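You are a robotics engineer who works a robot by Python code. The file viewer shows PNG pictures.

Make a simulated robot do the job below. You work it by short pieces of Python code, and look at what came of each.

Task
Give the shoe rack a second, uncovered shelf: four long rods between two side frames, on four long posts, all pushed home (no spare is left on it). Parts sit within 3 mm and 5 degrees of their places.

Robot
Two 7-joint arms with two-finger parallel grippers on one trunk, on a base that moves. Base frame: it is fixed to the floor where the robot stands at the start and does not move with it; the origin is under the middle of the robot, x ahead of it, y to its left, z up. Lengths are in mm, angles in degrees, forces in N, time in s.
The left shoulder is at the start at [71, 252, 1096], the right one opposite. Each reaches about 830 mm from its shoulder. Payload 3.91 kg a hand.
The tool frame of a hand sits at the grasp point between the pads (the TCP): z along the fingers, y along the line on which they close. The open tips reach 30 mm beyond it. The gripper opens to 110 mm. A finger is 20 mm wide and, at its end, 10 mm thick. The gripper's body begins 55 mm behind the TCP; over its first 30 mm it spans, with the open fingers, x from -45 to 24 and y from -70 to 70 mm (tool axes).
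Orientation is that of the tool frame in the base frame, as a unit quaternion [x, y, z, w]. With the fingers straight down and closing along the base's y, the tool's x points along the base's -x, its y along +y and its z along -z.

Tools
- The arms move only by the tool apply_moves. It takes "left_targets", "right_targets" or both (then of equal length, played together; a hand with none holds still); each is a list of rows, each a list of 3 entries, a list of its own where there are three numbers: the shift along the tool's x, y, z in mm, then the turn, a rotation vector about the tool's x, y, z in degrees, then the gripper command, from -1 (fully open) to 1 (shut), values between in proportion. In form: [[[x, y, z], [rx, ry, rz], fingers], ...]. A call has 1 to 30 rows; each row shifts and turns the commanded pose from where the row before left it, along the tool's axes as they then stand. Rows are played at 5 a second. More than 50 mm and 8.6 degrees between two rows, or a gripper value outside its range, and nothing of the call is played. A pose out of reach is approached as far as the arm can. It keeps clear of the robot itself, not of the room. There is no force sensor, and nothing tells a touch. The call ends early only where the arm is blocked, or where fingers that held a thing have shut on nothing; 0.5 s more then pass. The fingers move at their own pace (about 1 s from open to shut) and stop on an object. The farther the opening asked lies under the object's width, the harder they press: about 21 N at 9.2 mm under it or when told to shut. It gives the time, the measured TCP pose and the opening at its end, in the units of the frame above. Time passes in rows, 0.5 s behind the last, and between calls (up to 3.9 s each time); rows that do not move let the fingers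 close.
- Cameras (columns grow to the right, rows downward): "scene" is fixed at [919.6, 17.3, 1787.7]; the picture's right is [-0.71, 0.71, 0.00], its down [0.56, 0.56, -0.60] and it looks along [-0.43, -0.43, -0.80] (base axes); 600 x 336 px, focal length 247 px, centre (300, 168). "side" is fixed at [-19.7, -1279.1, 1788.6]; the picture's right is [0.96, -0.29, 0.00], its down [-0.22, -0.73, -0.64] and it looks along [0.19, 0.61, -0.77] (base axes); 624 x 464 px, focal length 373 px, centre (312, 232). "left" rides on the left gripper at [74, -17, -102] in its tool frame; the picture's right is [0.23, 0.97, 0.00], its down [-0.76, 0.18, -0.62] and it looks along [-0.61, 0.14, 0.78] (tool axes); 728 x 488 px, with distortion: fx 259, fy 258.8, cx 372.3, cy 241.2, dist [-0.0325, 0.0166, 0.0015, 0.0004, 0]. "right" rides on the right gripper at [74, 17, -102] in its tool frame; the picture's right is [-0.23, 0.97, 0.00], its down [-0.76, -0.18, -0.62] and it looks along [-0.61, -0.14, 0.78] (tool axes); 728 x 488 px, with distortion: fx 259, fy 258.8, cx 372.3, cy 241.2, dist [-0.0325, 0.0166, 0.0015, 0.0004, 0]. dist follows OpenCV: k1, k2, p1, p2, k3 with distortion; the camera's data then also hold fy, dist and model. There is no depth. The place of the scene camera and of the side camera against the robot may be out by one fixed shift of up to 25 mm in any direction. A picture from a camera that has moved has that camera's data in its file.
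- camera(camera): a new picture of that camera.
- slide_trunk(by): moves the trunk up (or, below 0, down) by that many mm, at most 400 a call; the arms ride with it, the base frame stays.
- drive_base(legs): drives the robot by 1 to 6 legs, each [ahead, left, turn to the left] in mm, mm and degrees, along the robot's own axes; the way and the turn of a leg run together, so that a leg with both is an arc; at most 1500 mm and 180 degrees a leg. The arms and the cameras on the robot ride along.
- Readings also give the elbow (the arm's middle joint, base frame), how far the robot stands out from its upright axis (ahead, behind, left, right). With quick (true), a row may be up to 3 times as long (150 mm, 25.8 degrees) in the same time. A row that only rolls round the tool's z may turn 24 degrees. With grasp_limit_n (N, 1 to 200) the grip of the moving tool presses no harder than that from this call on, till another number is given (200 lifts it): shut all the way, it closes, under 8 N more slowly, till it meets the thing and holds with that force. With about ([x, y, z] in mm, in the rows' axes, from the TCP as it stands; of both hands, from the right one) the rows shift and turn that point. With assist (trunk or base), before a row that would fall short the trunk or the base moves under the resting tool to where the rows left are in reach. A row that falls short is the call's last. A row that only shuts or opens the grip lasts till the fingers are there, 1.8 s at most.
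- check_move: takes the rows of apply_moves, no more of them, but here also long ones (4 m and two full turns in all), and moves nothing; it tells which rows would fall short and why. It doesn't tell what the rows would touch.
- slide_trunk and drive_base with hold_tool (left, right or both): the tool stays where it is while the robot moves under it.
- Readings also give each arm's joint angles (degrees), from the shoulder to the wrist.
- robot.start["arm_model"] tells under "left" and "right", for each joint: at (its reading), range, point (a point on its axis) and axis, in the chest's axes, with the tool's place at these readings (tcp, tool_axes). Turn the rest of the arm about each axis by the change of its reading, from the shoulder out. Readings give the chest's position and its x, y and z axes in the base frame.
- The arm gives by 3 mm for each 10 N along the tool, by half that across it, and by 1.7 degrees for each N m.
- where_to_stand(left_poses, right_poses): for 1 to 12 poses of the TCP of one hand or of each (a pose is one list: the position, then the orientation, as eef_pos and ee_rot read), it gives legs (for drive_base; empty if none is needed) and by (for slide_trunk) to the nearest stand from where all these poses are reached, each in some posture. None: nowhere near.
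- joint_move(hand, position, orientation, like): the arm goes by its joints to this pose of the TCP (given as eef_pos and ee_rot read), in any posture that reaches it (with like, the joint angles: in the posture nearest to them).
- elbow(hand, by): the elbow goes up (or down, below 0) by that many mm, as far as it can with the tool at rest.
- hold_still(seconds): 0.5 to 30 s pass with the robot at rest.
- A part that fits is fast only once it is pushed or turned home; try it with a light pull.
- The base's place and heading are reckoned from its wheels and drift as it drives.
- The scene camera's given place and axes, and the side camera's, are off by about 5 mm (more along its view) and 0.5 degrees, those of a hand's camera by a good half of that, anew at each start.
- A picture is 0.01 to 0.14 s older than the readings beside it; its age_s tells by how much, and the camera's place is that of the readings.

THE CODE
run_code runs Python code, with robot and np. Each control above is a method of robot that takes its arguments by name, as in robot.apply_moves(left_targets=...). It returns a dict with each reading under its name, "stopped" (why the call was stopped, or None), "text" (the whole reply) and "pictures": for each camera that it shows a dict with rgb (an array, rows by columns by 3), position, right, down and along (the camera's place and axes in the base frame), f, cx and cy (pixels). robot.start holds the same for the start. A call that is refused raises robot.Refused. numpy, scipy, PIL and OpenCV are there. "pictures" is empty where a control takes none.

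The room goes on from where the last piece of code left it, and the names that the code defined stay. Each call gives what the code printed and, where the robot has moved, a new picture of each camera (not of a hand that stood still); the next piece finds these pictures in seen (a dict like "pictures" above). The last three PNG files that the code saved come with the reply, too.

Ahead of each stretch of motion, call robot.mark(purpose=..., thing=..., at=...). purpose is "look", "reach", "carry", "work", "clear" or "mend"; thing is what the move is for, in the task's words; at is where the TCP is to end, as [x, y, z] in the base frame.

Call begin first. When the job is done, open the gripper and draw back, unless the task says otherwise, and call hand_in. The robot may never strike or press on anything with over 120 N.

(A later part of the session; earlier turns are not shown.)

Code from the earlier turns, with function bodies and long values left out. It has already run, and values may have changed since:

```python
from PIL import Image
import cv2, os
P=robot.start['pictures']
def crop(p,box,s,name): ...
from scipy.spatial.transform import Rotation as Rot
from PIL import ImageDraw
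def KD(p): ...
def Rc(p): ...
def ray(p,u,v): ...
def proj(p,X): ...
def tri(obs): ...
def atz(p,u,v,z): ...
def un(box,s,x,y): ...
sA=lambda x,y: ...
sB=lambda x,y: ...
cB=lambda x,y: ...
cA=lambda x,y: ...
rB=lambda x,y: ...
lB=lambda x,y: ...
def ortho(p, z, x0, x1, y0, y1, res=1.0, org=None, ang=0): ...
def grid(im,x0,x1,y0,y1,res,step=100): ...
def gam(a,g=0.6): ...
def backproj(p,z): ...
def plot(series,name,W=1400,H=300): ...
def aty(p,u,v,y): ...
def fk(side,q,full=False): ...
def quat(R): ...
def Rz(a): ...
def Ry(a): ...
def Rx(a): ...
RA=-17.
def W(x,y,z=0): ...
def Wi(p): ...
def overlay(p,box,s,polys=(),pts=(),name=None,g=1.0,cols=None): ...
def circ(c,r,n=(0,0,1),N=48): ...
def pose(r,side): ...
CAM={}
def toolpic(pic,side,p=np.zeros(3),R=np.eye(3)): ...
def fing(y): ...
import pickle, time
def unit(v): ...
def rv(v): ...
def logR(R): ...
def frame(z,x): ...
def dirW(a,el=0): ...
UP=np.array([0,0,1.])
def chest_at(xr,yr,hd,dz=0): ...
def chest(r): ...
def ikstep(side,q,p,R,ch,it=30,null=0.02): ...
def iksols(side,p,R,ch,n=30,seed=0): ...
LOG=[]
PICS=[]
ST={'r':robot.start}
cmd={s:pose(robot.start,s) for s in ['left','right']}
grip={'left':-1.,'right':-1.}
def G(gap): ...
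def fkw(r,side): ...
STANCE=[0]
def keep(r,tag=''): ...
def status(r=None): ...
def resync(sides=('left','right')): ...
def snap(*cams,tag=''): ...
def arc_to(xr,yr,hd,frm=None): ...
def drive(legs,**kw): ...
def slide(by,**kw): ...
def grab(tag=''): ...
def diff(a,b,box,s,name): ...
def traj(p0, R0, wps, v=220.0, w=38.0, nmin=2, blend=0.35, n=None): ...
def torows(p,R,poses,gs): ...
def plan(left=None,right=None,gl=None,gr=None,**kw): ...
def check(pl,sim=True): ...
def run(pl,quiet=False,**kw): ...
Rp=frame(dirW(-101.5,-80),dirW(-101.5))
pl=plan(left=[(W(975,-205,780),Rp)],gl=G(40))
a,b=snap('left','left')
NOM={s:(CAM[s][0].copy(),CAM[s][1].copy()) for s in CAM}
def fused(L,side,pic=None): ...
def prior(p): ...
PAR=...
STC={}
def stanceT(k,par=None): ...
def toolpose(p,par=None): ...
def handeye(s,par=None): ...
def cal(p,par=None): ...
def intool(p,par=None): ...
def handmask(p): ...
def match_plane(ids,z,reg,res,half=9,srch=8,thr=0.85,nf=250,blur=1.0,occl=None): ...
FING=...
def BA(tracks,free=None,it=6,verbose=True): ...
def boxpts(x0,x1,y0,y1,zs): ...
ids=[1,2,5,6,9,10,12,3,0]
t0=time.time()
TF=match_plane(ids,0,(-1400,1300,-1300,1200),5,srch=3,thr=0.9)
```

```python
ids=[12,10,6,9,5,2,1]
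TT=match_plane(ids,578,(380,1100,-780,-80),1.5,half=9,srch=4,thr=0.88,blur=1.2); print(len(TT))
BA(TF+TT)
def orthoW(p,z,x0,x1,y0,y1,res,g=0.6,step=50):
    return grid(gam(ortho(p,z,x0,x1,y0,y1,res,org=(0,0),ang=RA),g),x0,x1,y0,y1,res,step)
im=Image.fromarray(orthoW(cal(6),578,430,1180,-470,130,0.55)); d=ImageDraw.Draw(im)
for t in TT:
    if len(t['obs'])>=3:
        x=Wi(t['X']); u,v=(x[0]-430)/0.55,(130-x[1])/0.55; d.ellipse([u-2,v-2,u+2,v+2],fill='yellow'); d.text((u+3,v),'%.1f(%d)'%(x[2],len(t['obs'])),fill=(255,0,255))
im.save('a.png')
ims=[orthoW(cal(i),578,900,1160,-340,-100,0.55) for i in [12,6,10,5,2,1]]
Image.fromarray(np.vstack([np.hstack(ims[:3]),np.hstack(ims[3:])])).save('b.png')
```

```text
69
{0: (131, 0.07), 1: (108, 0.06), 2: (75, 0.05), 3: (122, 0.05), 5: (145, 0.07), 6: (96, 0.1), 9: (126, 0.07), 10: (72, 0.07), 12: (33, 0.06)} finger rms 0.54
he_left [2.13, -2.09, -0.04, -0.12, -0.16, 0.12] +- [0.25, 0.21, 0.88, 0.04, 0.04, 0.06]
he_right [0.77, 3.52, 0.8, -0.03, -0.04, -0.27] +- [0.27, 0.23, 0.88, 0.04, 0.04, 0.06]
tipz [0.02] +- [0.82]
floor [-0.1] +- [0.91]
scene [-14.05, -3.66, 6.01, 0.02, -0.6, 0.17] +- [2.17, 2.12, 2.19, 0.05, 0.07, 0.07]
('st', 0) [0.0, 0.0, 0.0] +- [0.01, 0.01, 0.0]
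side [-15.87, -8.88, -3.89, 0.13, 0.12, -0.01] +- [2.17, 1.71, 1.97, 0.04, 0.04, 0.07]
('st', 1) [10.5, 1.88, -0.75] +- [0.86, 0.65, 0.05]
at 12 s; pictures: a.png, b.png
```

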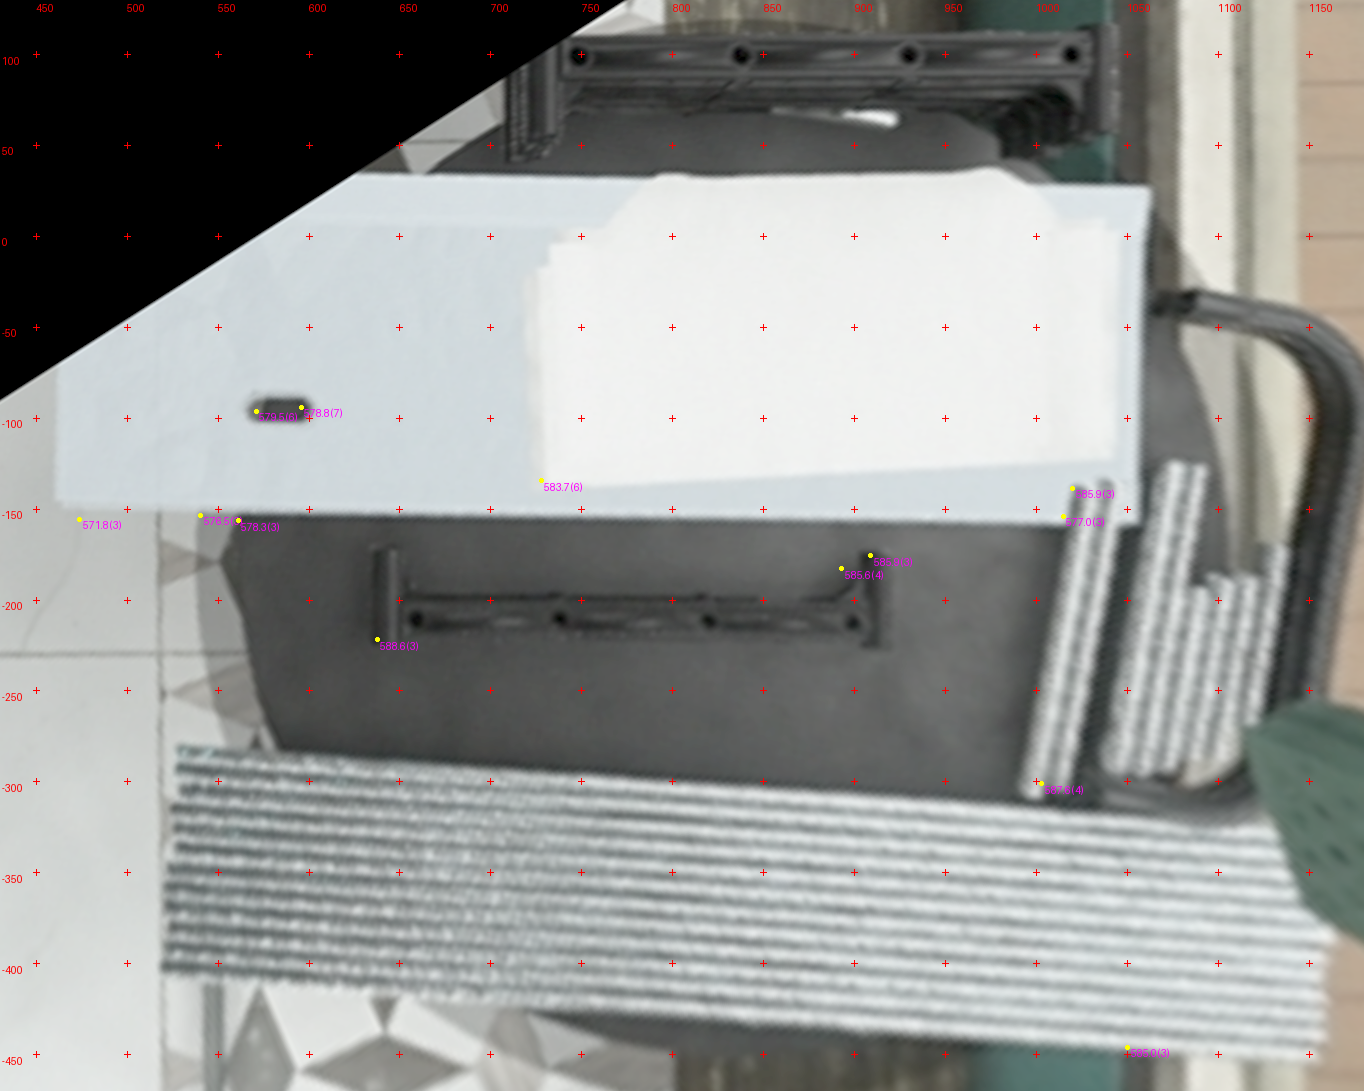

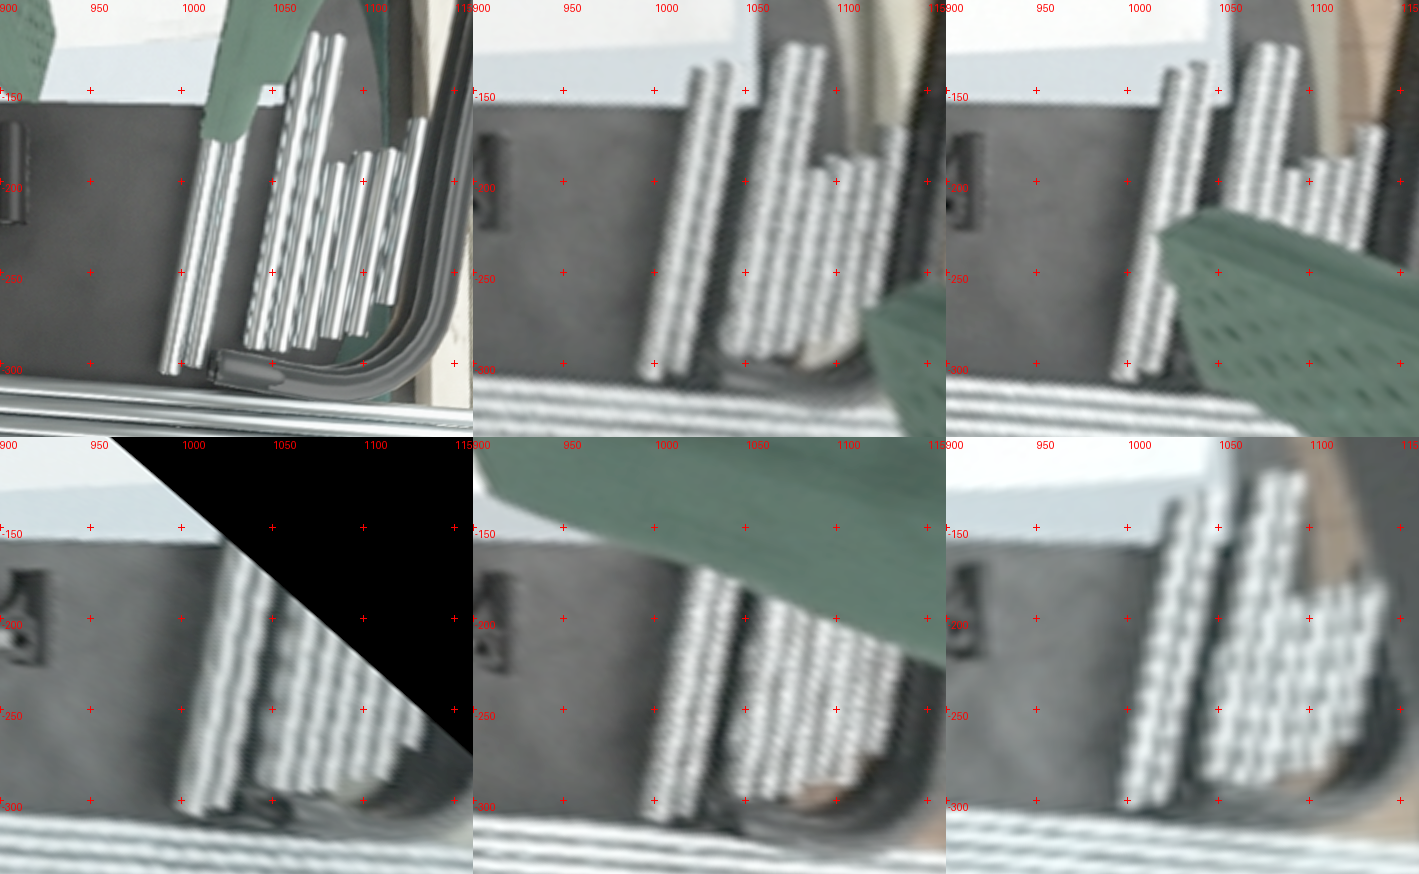

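```python
def curT():
    STC.setdefault(STANCE[0],np.array([*ST['r']['robot x, y, heading'][:2],0.])); return stanceT(STANCE[0])
def wpose(side,r=None):
    t,Rs=curT(); p,R=fused(r or ST['r'],side); return t+Rs@p,Rs@R
def wchest(r=None):
    t,Rs=curT(); c,R=chest(r or ST['r']); return t+Rs@c,Rs@R
def wbase():
    t,Rs=curT(); x,y,h=ST['r']['robot x, y, heading']; p=t+Rs@[x,y,0]; return [p[0],p[1],h+logR(Rs)[2]]
def mark(purpose,thing,at):
    t,Rs=curT(); robot.mark(purpose=purpose,thing=thing,at=(Rs.T@(np.array(at)-t)).tolist())
def resync(sides=('left','right')):
    for s in sides: cmd[s]=wpose(s)
def status(r=None):
    r=r or ST['r']; t,Rs=curT(); b=wbase(); print('t',r['clock'],'stopped:',r['stopped'],'| base',Wi([*b[:2],0])[:2],round(b[2]-RA,1),'chest',Wi(wchest()[0]),'trunk',r['trunk travel left (down, up)'])
    for s in cmd:
        p,R=wpose(s)
        print(' ',s,'room',Wi(p),'off cmd',Wi(p-cmd[s][0]),np.round(Wi(logR(R@cmd[s][1].T)),2).tolist(),'gap',r[s+'_finger_gap'],'q',np.round(r[s+'_joint angles']).astype(int),'elbow',np.round(Wi(t+Rs@r[s+'_elbow'])))
def drive(legs,**kw):
    t,Rs=curT(); r=robot.drive_base(legs=legs,**kw); STANCE[0]+=1; keep(r,'drive')
    c=np.array([*r['robot x, y, heading'][:2],0.]); STC[STANCE[0]]=c; PAR[('st',STANCE[0])]=np.r_[(t+Rs@c-c)[:2],logR(Rs)[2]]
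    resync(); status(); print([l for l in r['text'].split('\n') if l.split(':')[0] not in robot.start]); return r
def check(pl,sim=True):
    kw={}
    for s,(ps,rows) in pl.items():
        idx=np.unique(np.linspace(0,len(ps)-1,min(30,len(ps))).round().astype(int))
        kw[s+'_targets']=torows(*cmd[s],[ps[i] for i in idx],[rows[i][2] for i in idx])
        if sim:
            q=np.array(ST['r'][s+'_joint angles'],float); ch=wchest()
            for i,(p,R) in enumerate(ps):
                q,e,el=ikstep(s,q,p,R,ch,null=0.005)
                if i==len(ps)-1 or (len(ps)>8 and i%(len(ps)//3)==0 and i>0) or e>2: print('   sim',s,i,np.round(Wi(p)),'q',np.round(q),'err',round(e,1),'elbow',np.round(Wi(el)))
    t=robot.check_move(**kw)['text']; print('check:',len(ps),'rows;',t); return t.startswith('every row')
def run(pl,quiet=False,**kw):
    n=len(next(iter(pl.values()))[0]); k=int(np.ceil(n/30)); cuts=np.linspace(0,n,k+1).round().astype(int)
    for a,b in zip(cuts[:-1],cuts[1:]):
        r=robot.apply_moves(**{s+'_targets':pl[s][1][a:b] for s in pl},**kw)
        for s in pl: cmd[s]=pl[s][0][b-1]; grip[s]=pl[s][1][b-1][2]
        keep(r,'move'); LOG[-1]['cmd']=dict(cmd)
        extra=[l for l in r['text'].split('\n') if l.split(':')[0] not in robot.start and 'joints allow' not in l]
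        if extra: print('NOTE',extra)
        if r['stopped'] or any('short' in l for l in extra): status(); raise RuntimeError('move stopped')
    if not quiet: status()
    return r
def go(sim=False,run_kw={},**kw):
    pl=plan(**kw)
    if not check(pl,sim): raise RuntimeError('not in reach')
    return run(pl,**run_kw)
resync(); cmd['left']=toolpose(PICS[12])
aA=dirW(-99.6); nA=dirW(-9.6); gA=W(1015,-187,583)
phi=27; RA_=frame(-UP*np.cos(np.radians(phi))+nA*np.sin(np.radians(phi)),aA)
mark('reach','long post',gA-30*RA_[:,2])
go(left=[(gA-(30+55)*RA_[:,2],RA_)],gl=G(18),sim=True)
a=snap('left')
crop(gam(a['rgb'],0.7),(200,0,520,300),4,'a.png')
```

```text
sim left 4 [ 977. -181.  659.] q [ 123.   37. -111.   91. -118.   81.   34.] err 0.0 elbow [1036.   77.  952.]
check: 5 rows; every row is in reach
t 13.4 stopped: None | base [509.5 284.3] -70.2 chest [533.  214.6 994.8] trunk [-241.0, 274.0]
  left room [ 975.9 -182.3  659. ] off cmd [-1.1 -1.7  0.3] [-0.1, -0.1, -0.09] gap 17.6 q [ 123   36 -111   91 -118   80   34] elbow [1035.   77.  951.]
  right room [ 149.5 -195.2 1057.9] off cmd [ 0.   0.  -0.1] [0.03, 0.01, -0.01] gap 110.1 q [  61  110    8  105  120 -115   19] elbow [  -1.   31. 1100.]
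pics [('left', 14)]
at 13 s; pictures: scene, left, side, a.png
```

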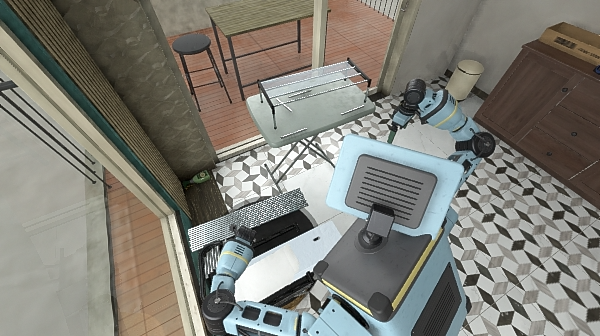

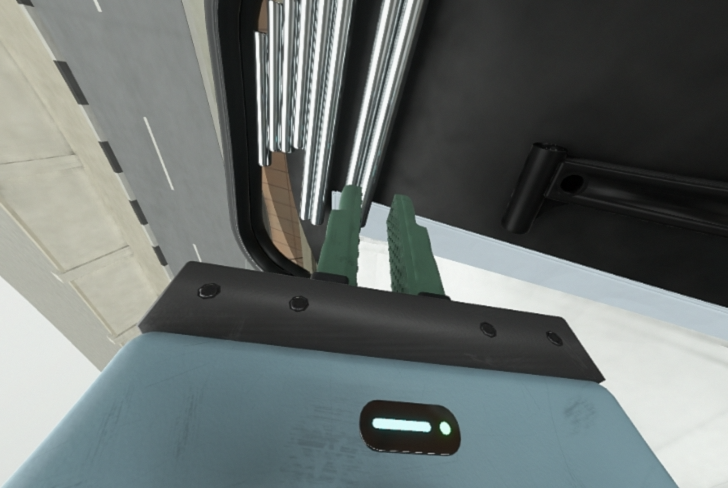

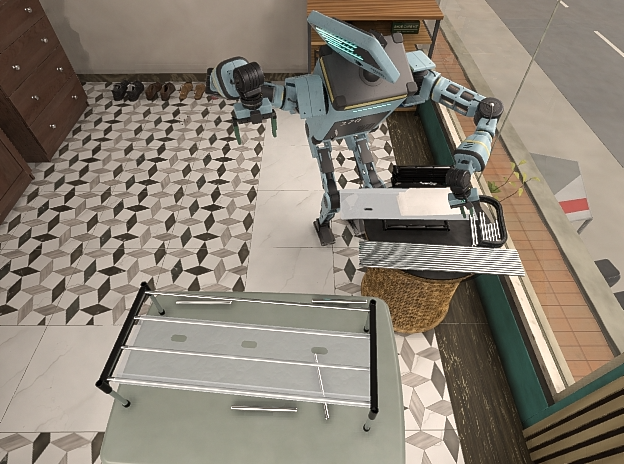

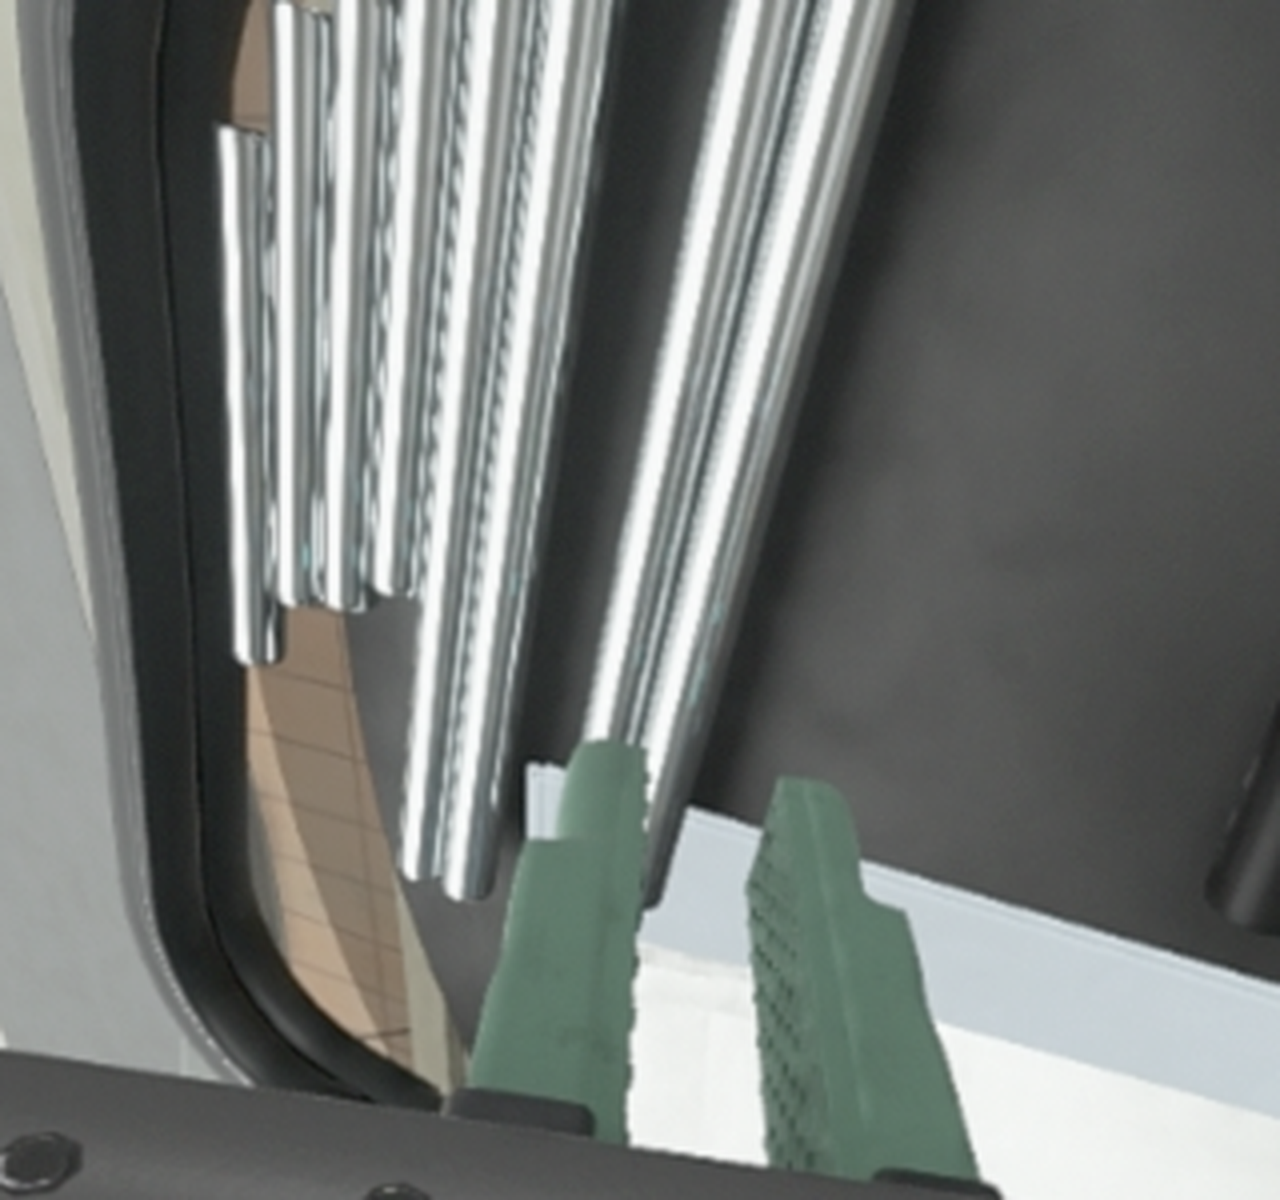

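```python
def snapavg(cam,n=4):
    rs=[robot.camera(camera=cam) for _ in range(n)]; p=PICS[keep(rs[-1],'avg')[cam]]
    A=np.array([r['pictures'][cam]['rgb'] for r in rs],float); p['rgb']=A.mean(0).round().astype(np.uint8); p['fl']=A.mean(0).astype(np.float32)
    print('pic',cam,p['id']); return p
RAYS={}
def allrays(p):
    if p['cam'] not in RAYS:
        h,w=p['rgb'].shape[:2]; K,D=KD(p); U,V=np.meshgrid(np.arange(w),np.arange(h))
        x=cv2.undistortPointsIter(np.c_[U.ravel(),V.ravel()].astype(float)[:,None],K,D,None,None,(3,40,1e-8))[:,0]
        d=np.c_[x,np.ones(len(x))]; RAYS[p['cam']]=d/np.linalg.norm(d,axis=1)[:,None]
    return RAYS[p['cam']]@Rc(p).T
def prof(p,X,a,s0,s1,w,mask=True):
    d=allrays(p); a=unit(a); n=np.cross(d,a); n/=np.linalg.norm(n,axis=1)[:,None]; o=p['position']-X
    t=n@o; da=d@a; s=(o@a-da*(d@o))/(1-da**2); lam=s*da-d@o
    m=(abs(t)<w)&(s>s0)&(s<s1)&(lam>0)
    if mask: m&=handmask(p).ravel()>0
    g=p.get('fl',p['rgb']).mean(2).ravel()[m]
    return t[m],g,unit(np.cross(X+a*(s0+s1)/2-p['position'],a))
def plotprof(items,name,w,marks=(-5,0,5),Wd=1400,H=190,g=0.6):
    im=Image.new('RGB',(Wd,H*len(items)),'white'); d=ImageDraw.Draw(im)
    for i,(lab,(t,v,n)) in enumerate(items):
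        for x in range(-int(w),int(w)+1):
            u=(x+w)/(2*w)*Wd; d.line([u,i*H,u,(i+1)*H],fill=(228,228,228)); d.text((u+1,i*H),str(x),fill='blue')
        for x in marks: u=(x+w)/(2*w)*Wd; d.line([u,i*H,u,(i+1)*H],fill='red')
        if len(v):
            y=(v/255)**g; y=(y-y.min())/(y.max()-y.min()+1e-6)
            for x,b in zip(t,y): u=(x+w)/(2*w)*Wd; vv=(i+1)*H-4-b*(H-20); d.rectangle([u,vv,u+1,vv+1],fill='black')
        d.text((2,i*H+14),'%s  +=%s'%(lab,np.round(Wi(n),2).tolist()),fill=(0,130,0)); d.line([0,i*H,Wd,i*H],fill='black')
    im.save(name)
FING+= [(14,[10,-8.8],*un((200,0),4,644,741)),(14,[10,8.8],*un((200,0),4,779,778)),(14,[-10,8.8],*un((200,0),4,749,885))]
T2=match_plane([14,12,10,6,5,1,2],580,(800,1100,-640,-300),1.0,half=9,srch=4,thr=0.88,blur=1.2); print(len(T2))
BA(TF+TT+T2,verbose=1); print(PAR[('pic','left',4)])
plotprof([(i,prof(cal(i),gA,aA,-10,40,30)) for i in [14,12,6,5,2,1,11]],'a.png',30)
ims=[orthoW(cal(i),583,880,1120,-280,-100,0.35) for i in [12,14]]
Image.fromarray(np.hstack(ims)).save('b.png')
crop(gam(PICS[14]['rgb'],0.45),(490,125,728,255),6,'c.png')
```

```text
23
{0: (131, 0.07), 1: (115, 0.06), 2: (76, 0.05), 3: (122, 0.05), 5: (147, 0.07), 6: (117, 0.1), 9: (126, 0.07), 10: (88, 0.07), 12: (37, 0.06), 14: (2, 0.02)} finger rms 0.99
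he_left [2.0, -2.06, -0.13, -0.13, -0.15, 0.13] +- [0.23, 0.17, 0.83, 0.04, 0.04, 0.06]
he_right [0.72, 3.52, 0.68, -0.03, -0.03, -0.27] +- [0.27, 0.23, 0.84, 0.04, 0.04, 0.06]
tipz [-0.14] +- [0.78]
floor [-0.04] +- [0.89]
scene [-14.14, -3.94, 6.12, 0.02, -0.61, 0.16] +- [2.16, 2.1, 2.13, 0.05, 0.07, 0.07]
('st', 0) [0.0, 0.0, 0.0] +- [0.01, 0.01, 0.0]
side [-15.81, -8.83, -3.94, 0.13, 0.12, -0.01] +- [2.15, 1.69, 1.94, 0.04, 0.04, 0.07]
('st', 1) [10.48, 1.7, -0.76] +- [0.85, 0.63, 0.05]
[-0.1 -0.  -0.1  0.   0.  -0. ]
at 13 s; pictures: a.png, b.png, c.png
```

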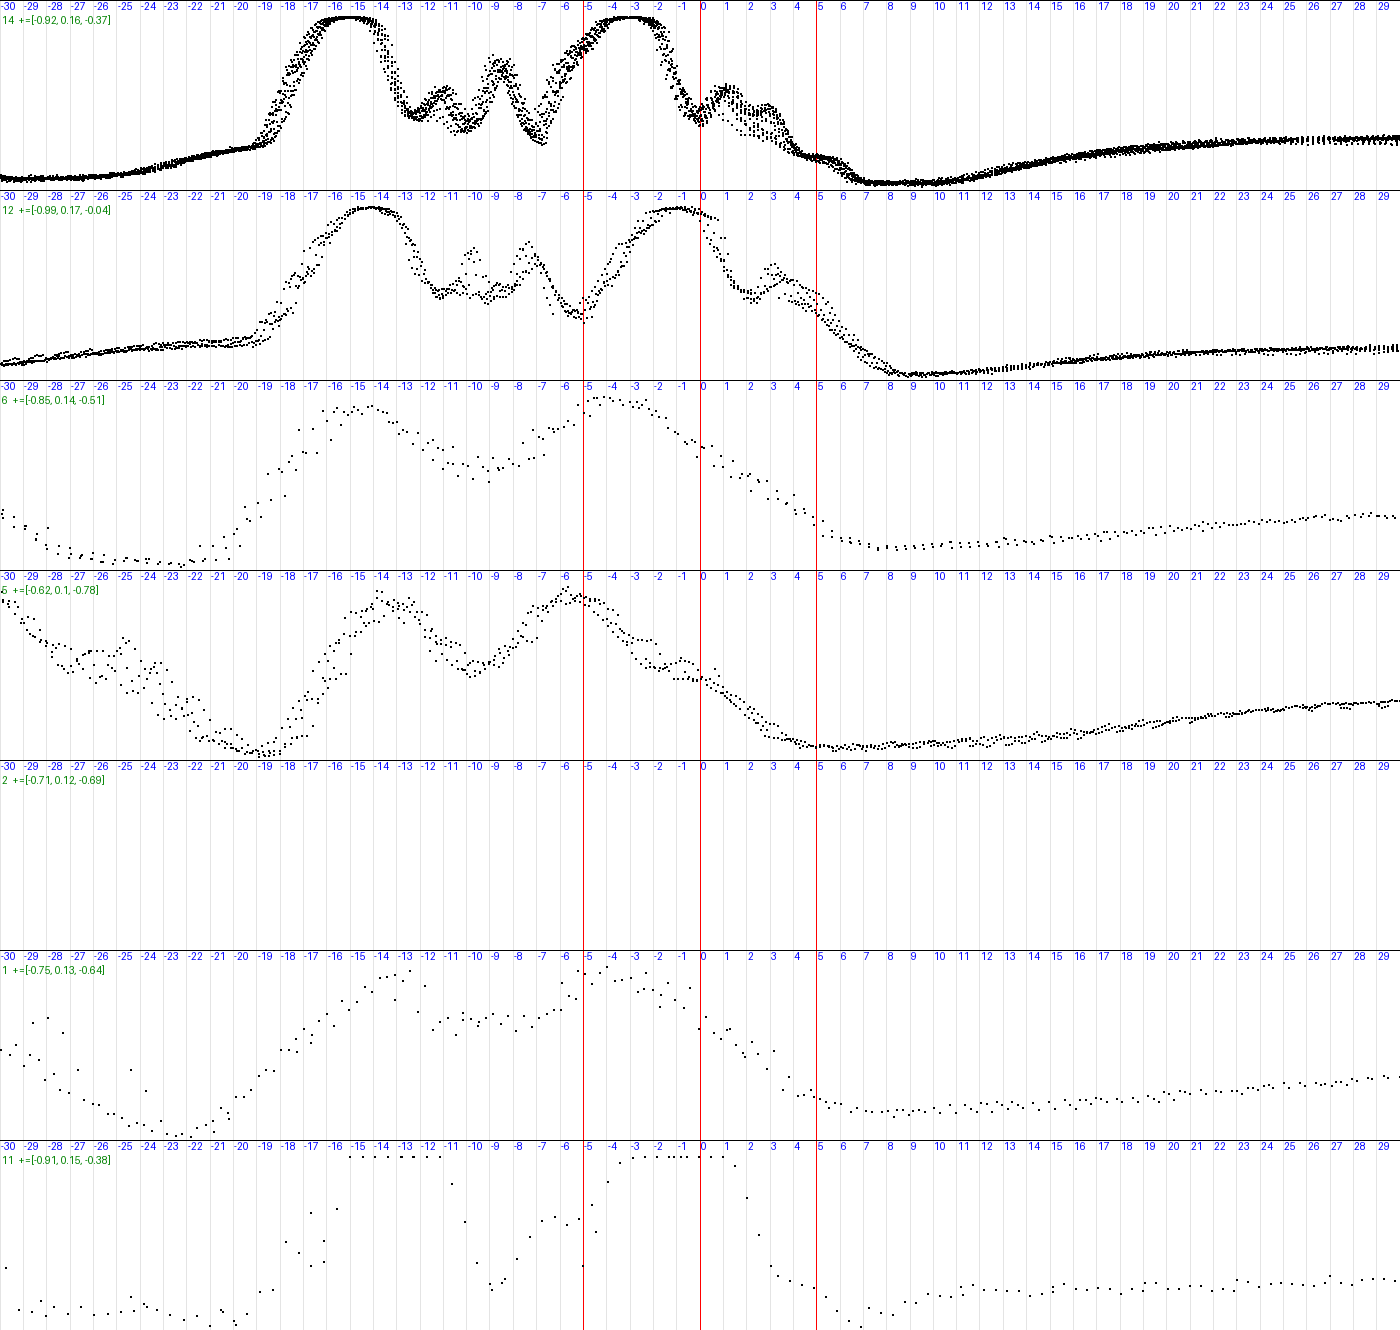

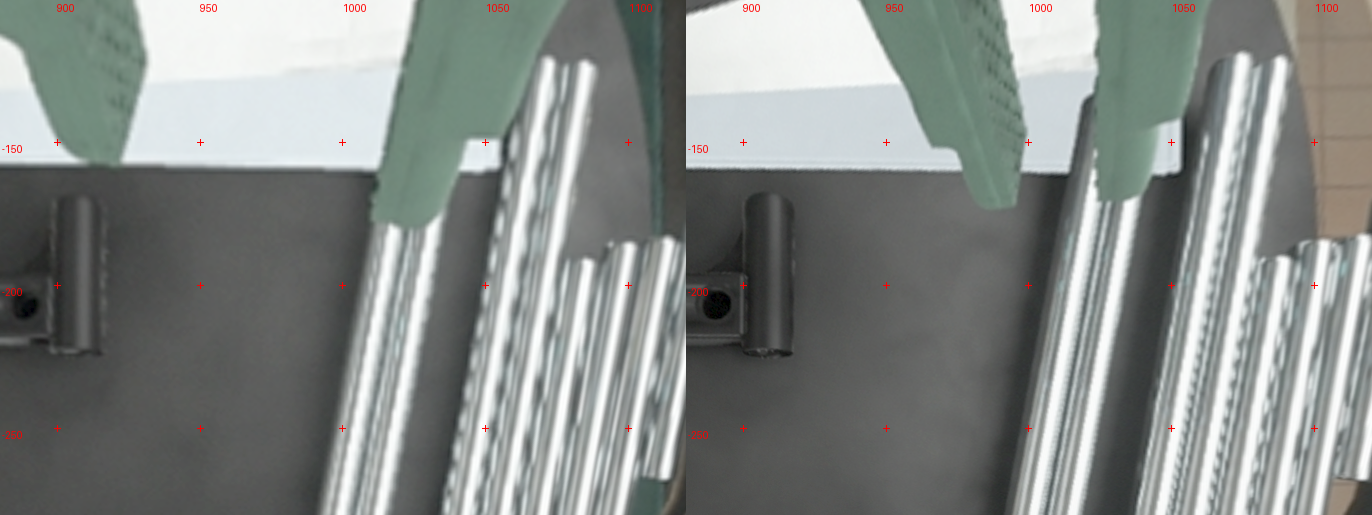

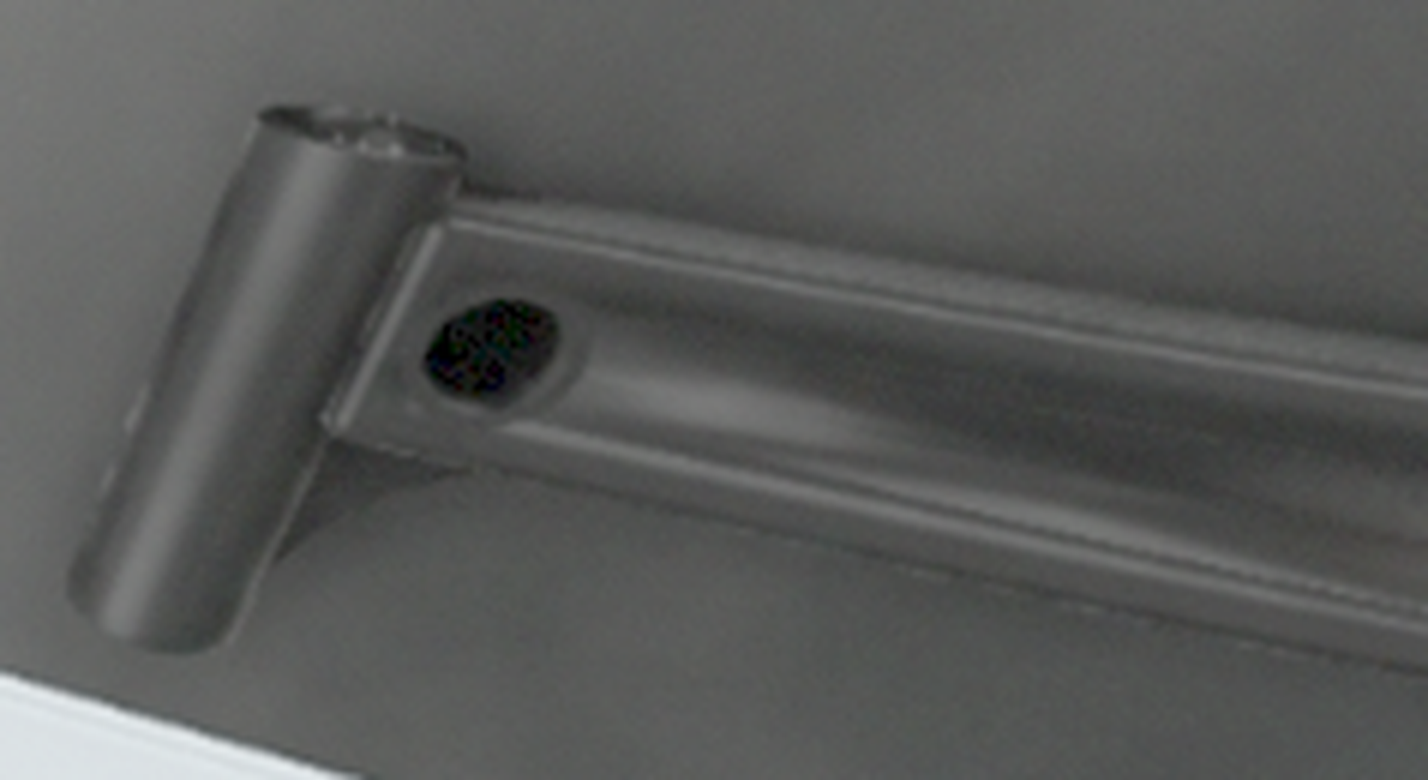

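```python
FING=FING[:8]
for i,xy,u,v in [(14,[10,-8.8],*un((200,0),4,644,741)),(14,[10,8.8],*un((200,0),4,779,778)),(14,[-10,8.8],*un((200,0),4,749,885))]: print(proj(intool(i),[*xy,30])[0]-[u,v])
a=snapavg('left',6)
X0=W(1020.6,-188,583)
plotprof([((i,s0),prof(cal(i),X0,aA,s0,s0+25,24)) for i in [a['id'],12,5] for s0 in (0,45,90)],'a.png',24,marks=(-13,0,13),H=150)
def cyl(p,X0,X1,r):
    a=unit(X1-X0); o=p['position']-X0; o=o-a*(o@a); D=np.linalg.norm(o); e=o/D; n=np.cross(a,e); c=r/D; s=np.sqrt(1-c*c)
    return [np.array([X0,X1])+r*(c*e+s*n),np.array([X0,X1])+r*(c*e-s*n),circ(X0,r,a),circ(X1,r,a)]
def around(p,X,half):
    u,v=proj(p,X)[0]; return (int(u-half),int(v-half),int(u-half)+2*half,int(v-half)+2*half)
ims=[]
for i,hf in [(12,24),(5,14),(6,14),(2,14),(1,14),(11,14)]:
    c=cal(i); ims.append(overlay(c,around(c,W(1002,-300,583),hf),480/(2*hf),cyl(c,W(994.5,-305,581),W(1022,-138,585),6.4),g=0.6,cols=[(255,0,0)]))
Image.fromarray(np.vstack([np.hstack(ims[:3]),np.hstack(ims[3:])])).save('b.png')
```

```text
[2.7 1.5]
[-0.8 -1.4]
[-2.2  0.1]
pic left 15
at 13 s; pictures: a.png, b.png
```

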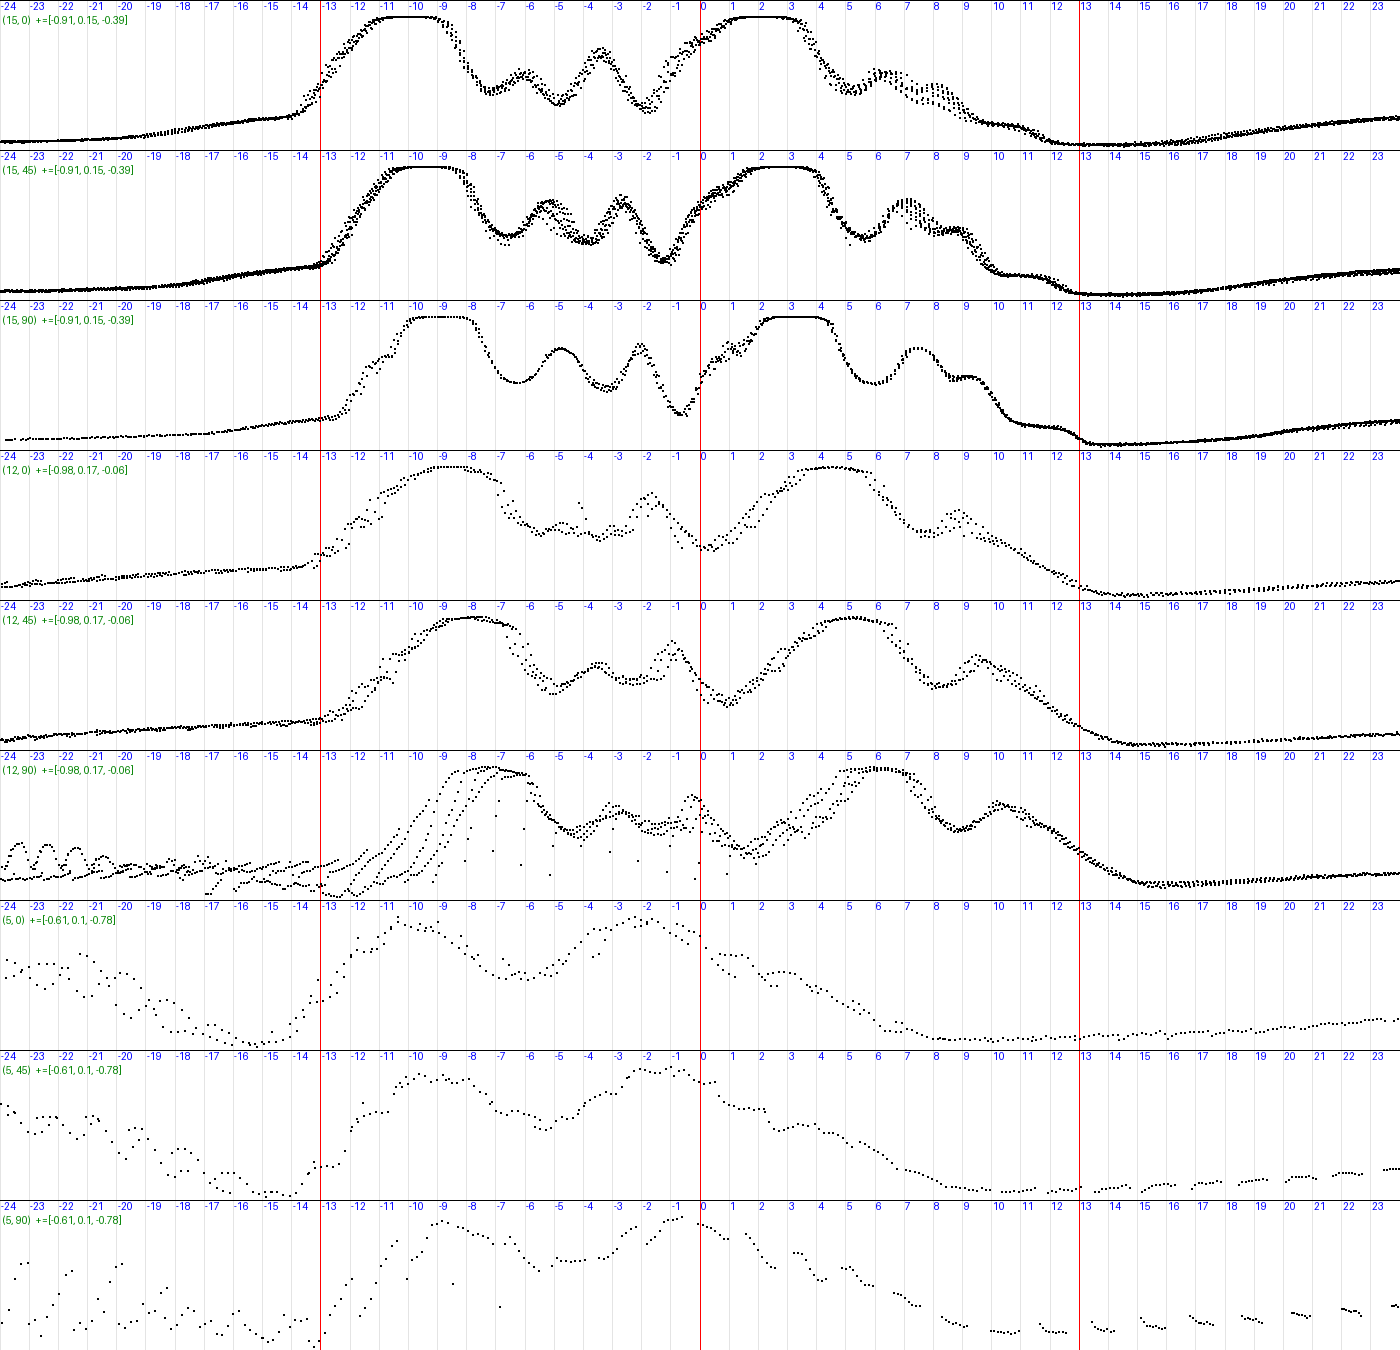

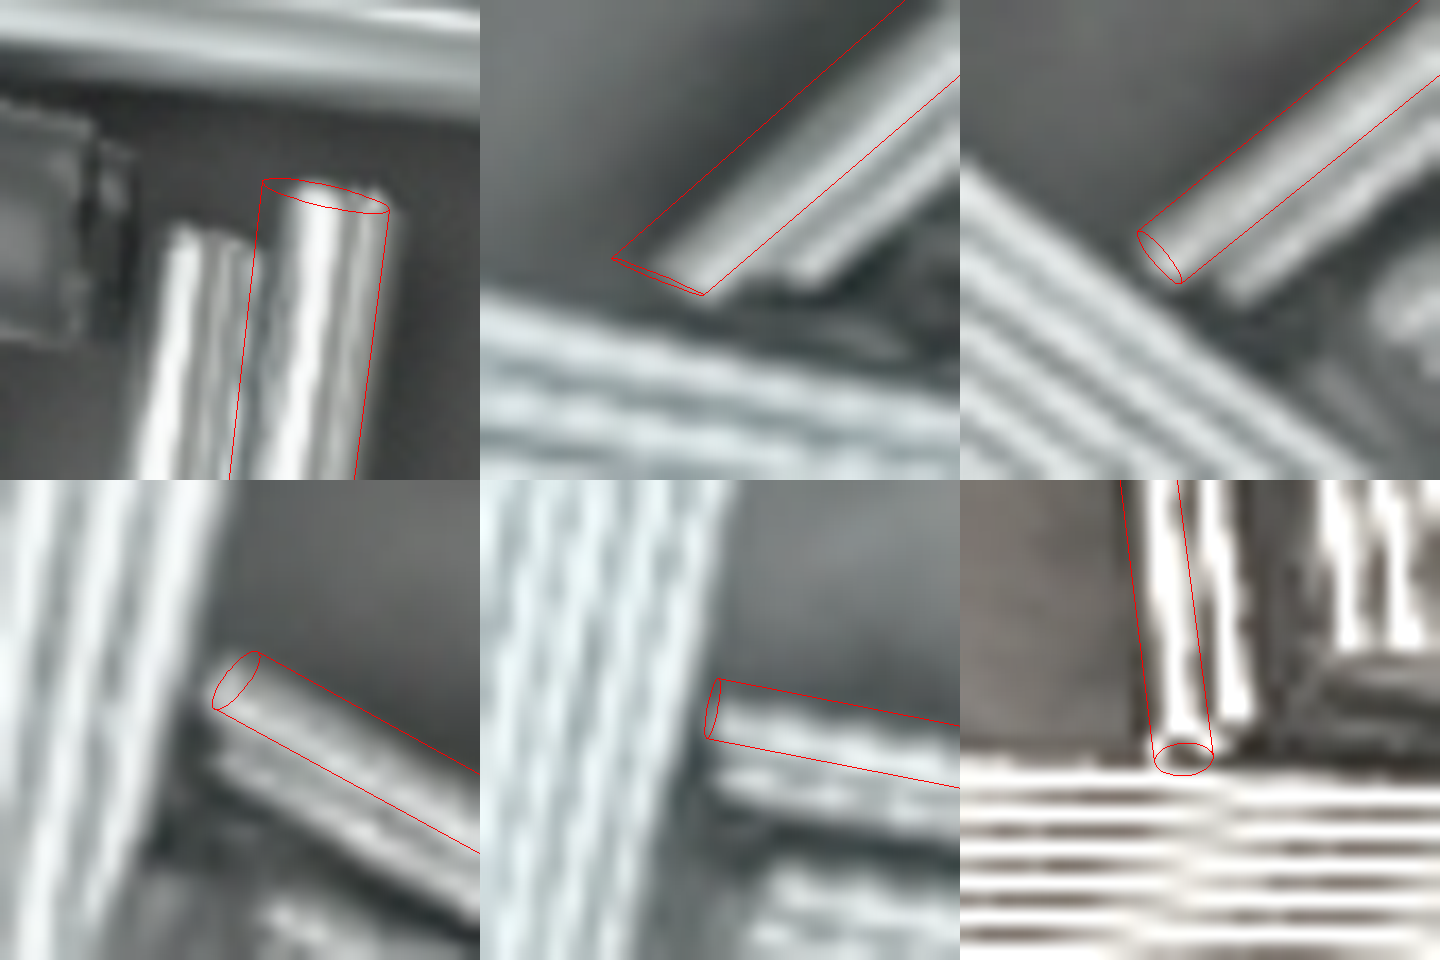

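```python
ims=[]
for i,g in [(2,110),(12,39.8),(15,17.6)]:
    for sg in (-1,1):
        c=intool(i); y=sg*(g/2+1.1); box=around(c,[3,y,28],28); print(i,sg,box)
        ims.append(overlay(c,box,9,fing(y),g=0.6))
Image.fromarray(np.vstack([np.hstack(ims[0::2]),np.hstack(ims[1::2])])).save('a.png')
```

```text
2 -1 (247, 153, 303, 209)
2 1 (437, 192, 493, 248)
12 -1 (311, 166, 367, 222)
12 1 (382, 180, 438, 236)
15 -1 (330, 170, 386, 226)
15 1 (364, 177, 420, 233)
at 13 s; pictures: a.png
```

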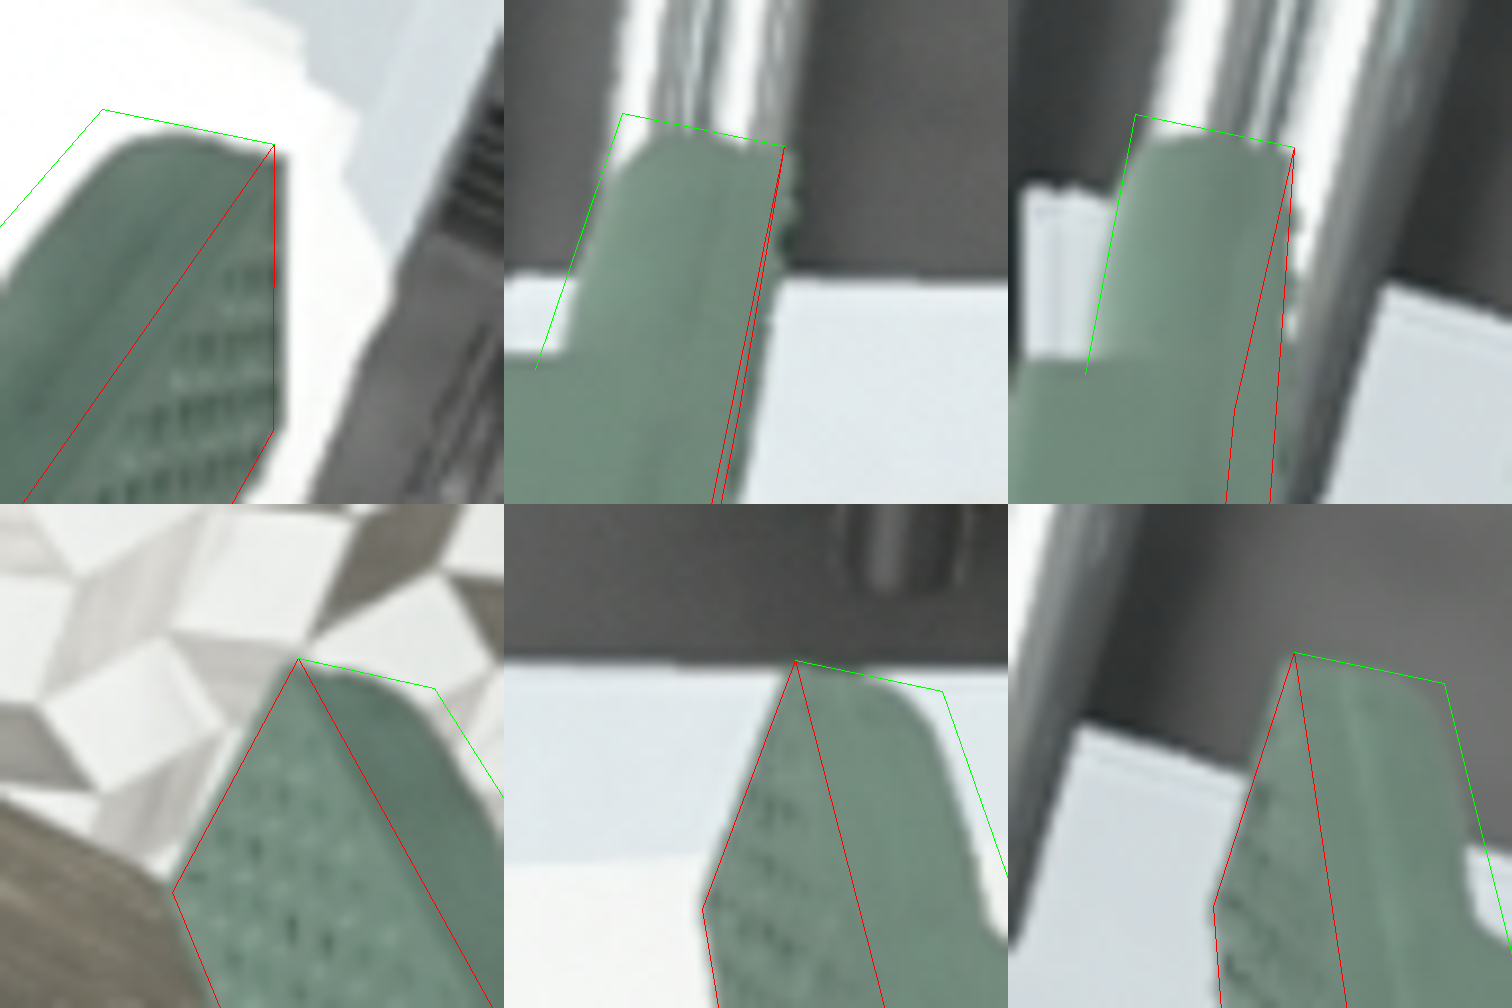

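```python
FING=[(i,[np.sign(xy[0])*9.7,np.sign(xy[1])*55.65],u,v) for i,xy,u,v in FING[:8]]
FING+= [(14,[9.7,-9.45],*un((200,0),4,644,741)),(14,[9.7,9.45],*un((200,0),4,779,778)),(14,[-9.7,9.45],*un((200,0),4,749,885)),
        (12,[9.7,-20.55],*un((311,166),9,792-504,150)),(12,[-9.7,20.55],*un((382,180),9,700-504,905-504))]
BA(TF+TT+T2)
L=LOG[-1]; p=PICS[15]; Rr=Rc(p)@NOM['left'][1].T
print(pose(L,'left')[0],fkw(L,'left')[0],p['position']-Rr@NOM['left'][0],PICS[14]['position']-p['position'])
gA=X0-6.6*nA+3.5*UP
tp,tR=toolpose(PICS[15]); print('post in tool',tR.T@(gA-tp))
cmd['left']=(tp,tR)
aA=dirW(-100.5); nA=dirW(-10.5); RA_=frame(-UP*np.cos(np.radians(phi))+nA*np.sin(np.radians(phi)),aA)
mark('reach','long post',gA-30*RA_[:,2])
go(left=[(gA-(30+4)*RA_[:,2],RA_)],gl=G(15),v=70)
a=snapavg('left',3)
overlay(cal(a),(280,100,480,280),6,cyl(cal(a),gA-48*aA,gA+70*aA,6.4),name='a.png',g=0.7)
tp,tR=toolpose(a); print('post in tool',tR.T@(gA-tp))
```

```text
{0: (131, 0.07), 1: (115, 0.06), 2: (76, 0.05), 3: (122, 0.05), 5: (147, 0.07), 6: (117, 0.1), 9: (126, 0.07), 10: (88, 0.08), 12: (37, 0.06), 14: (2, 0.01)} finger rms 0.59
he_left [2.58, -2.13, -1.04, -0.12, -0.16, 0.17] +- [0.22, 0.16, 0.83, 0.04, 0.04, 0.06]
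he_right [1.43, 3.84, -0.34, -0.01, -0.03, -0.22] +- [0.27, 0.23, 0.84, 0.04, 0.04, 0.06]
tipz [0.17] +- [0.78]
floor [0.07] +- [0.89]
scene [-14.08, -4.46, 7.6, 0.03, -0.61, 0.11] +- [2.16, 2.1, 2.13, 0.05, 0.07, 0.07]
('st', 0) [0.0, 0.0, 0.0] +- [0.01, 0.01, 0.0]
side [-17.12, -9.19, -2.23, 0.13, 0.14, -0.06] +- [2.15, 1.69, 1.94, 0.04, 0.04, 0.07]
('st', 1) [9.92, 1.29, -0.75] +- [0.85, 0.63, 0.05]
[ 877.2 -457.1  658.7] [ 876.8 -457.9  659.6] [ 877.6 -456.8  659.6] [0. 0. 0.]
post in tool [-2.4 -1.4 82.3]
check: 5 rows; every row is in reach
t 14.8 stopped: None | base [509.2 283.5] -70.2 chest [532.6 213.8 994.8] trunk [-241.0, 274.0]
  left room [ 998.6 -183.2  616.6] off cmd [-0.3  0.9 -0.2] [-0.06, -0.1, -0.04] gap 14.6 q [ 118   36 -112   85 -121   75   31] elbow [1033.   77.  928.]
  right room [ 149.  -195.9 1057.9] off cmd [-0.4 -0.7 -0.1] [0.03, 0.01, -0.02] gap 110.1 q [  61  110    8  105  120 -115   19] elbow [  -1.   30. 1100.]
pic left 16
post in tool [ 0.8 -0.  34. ]
at 15 s; pictures: scene, left, side, a.png
```

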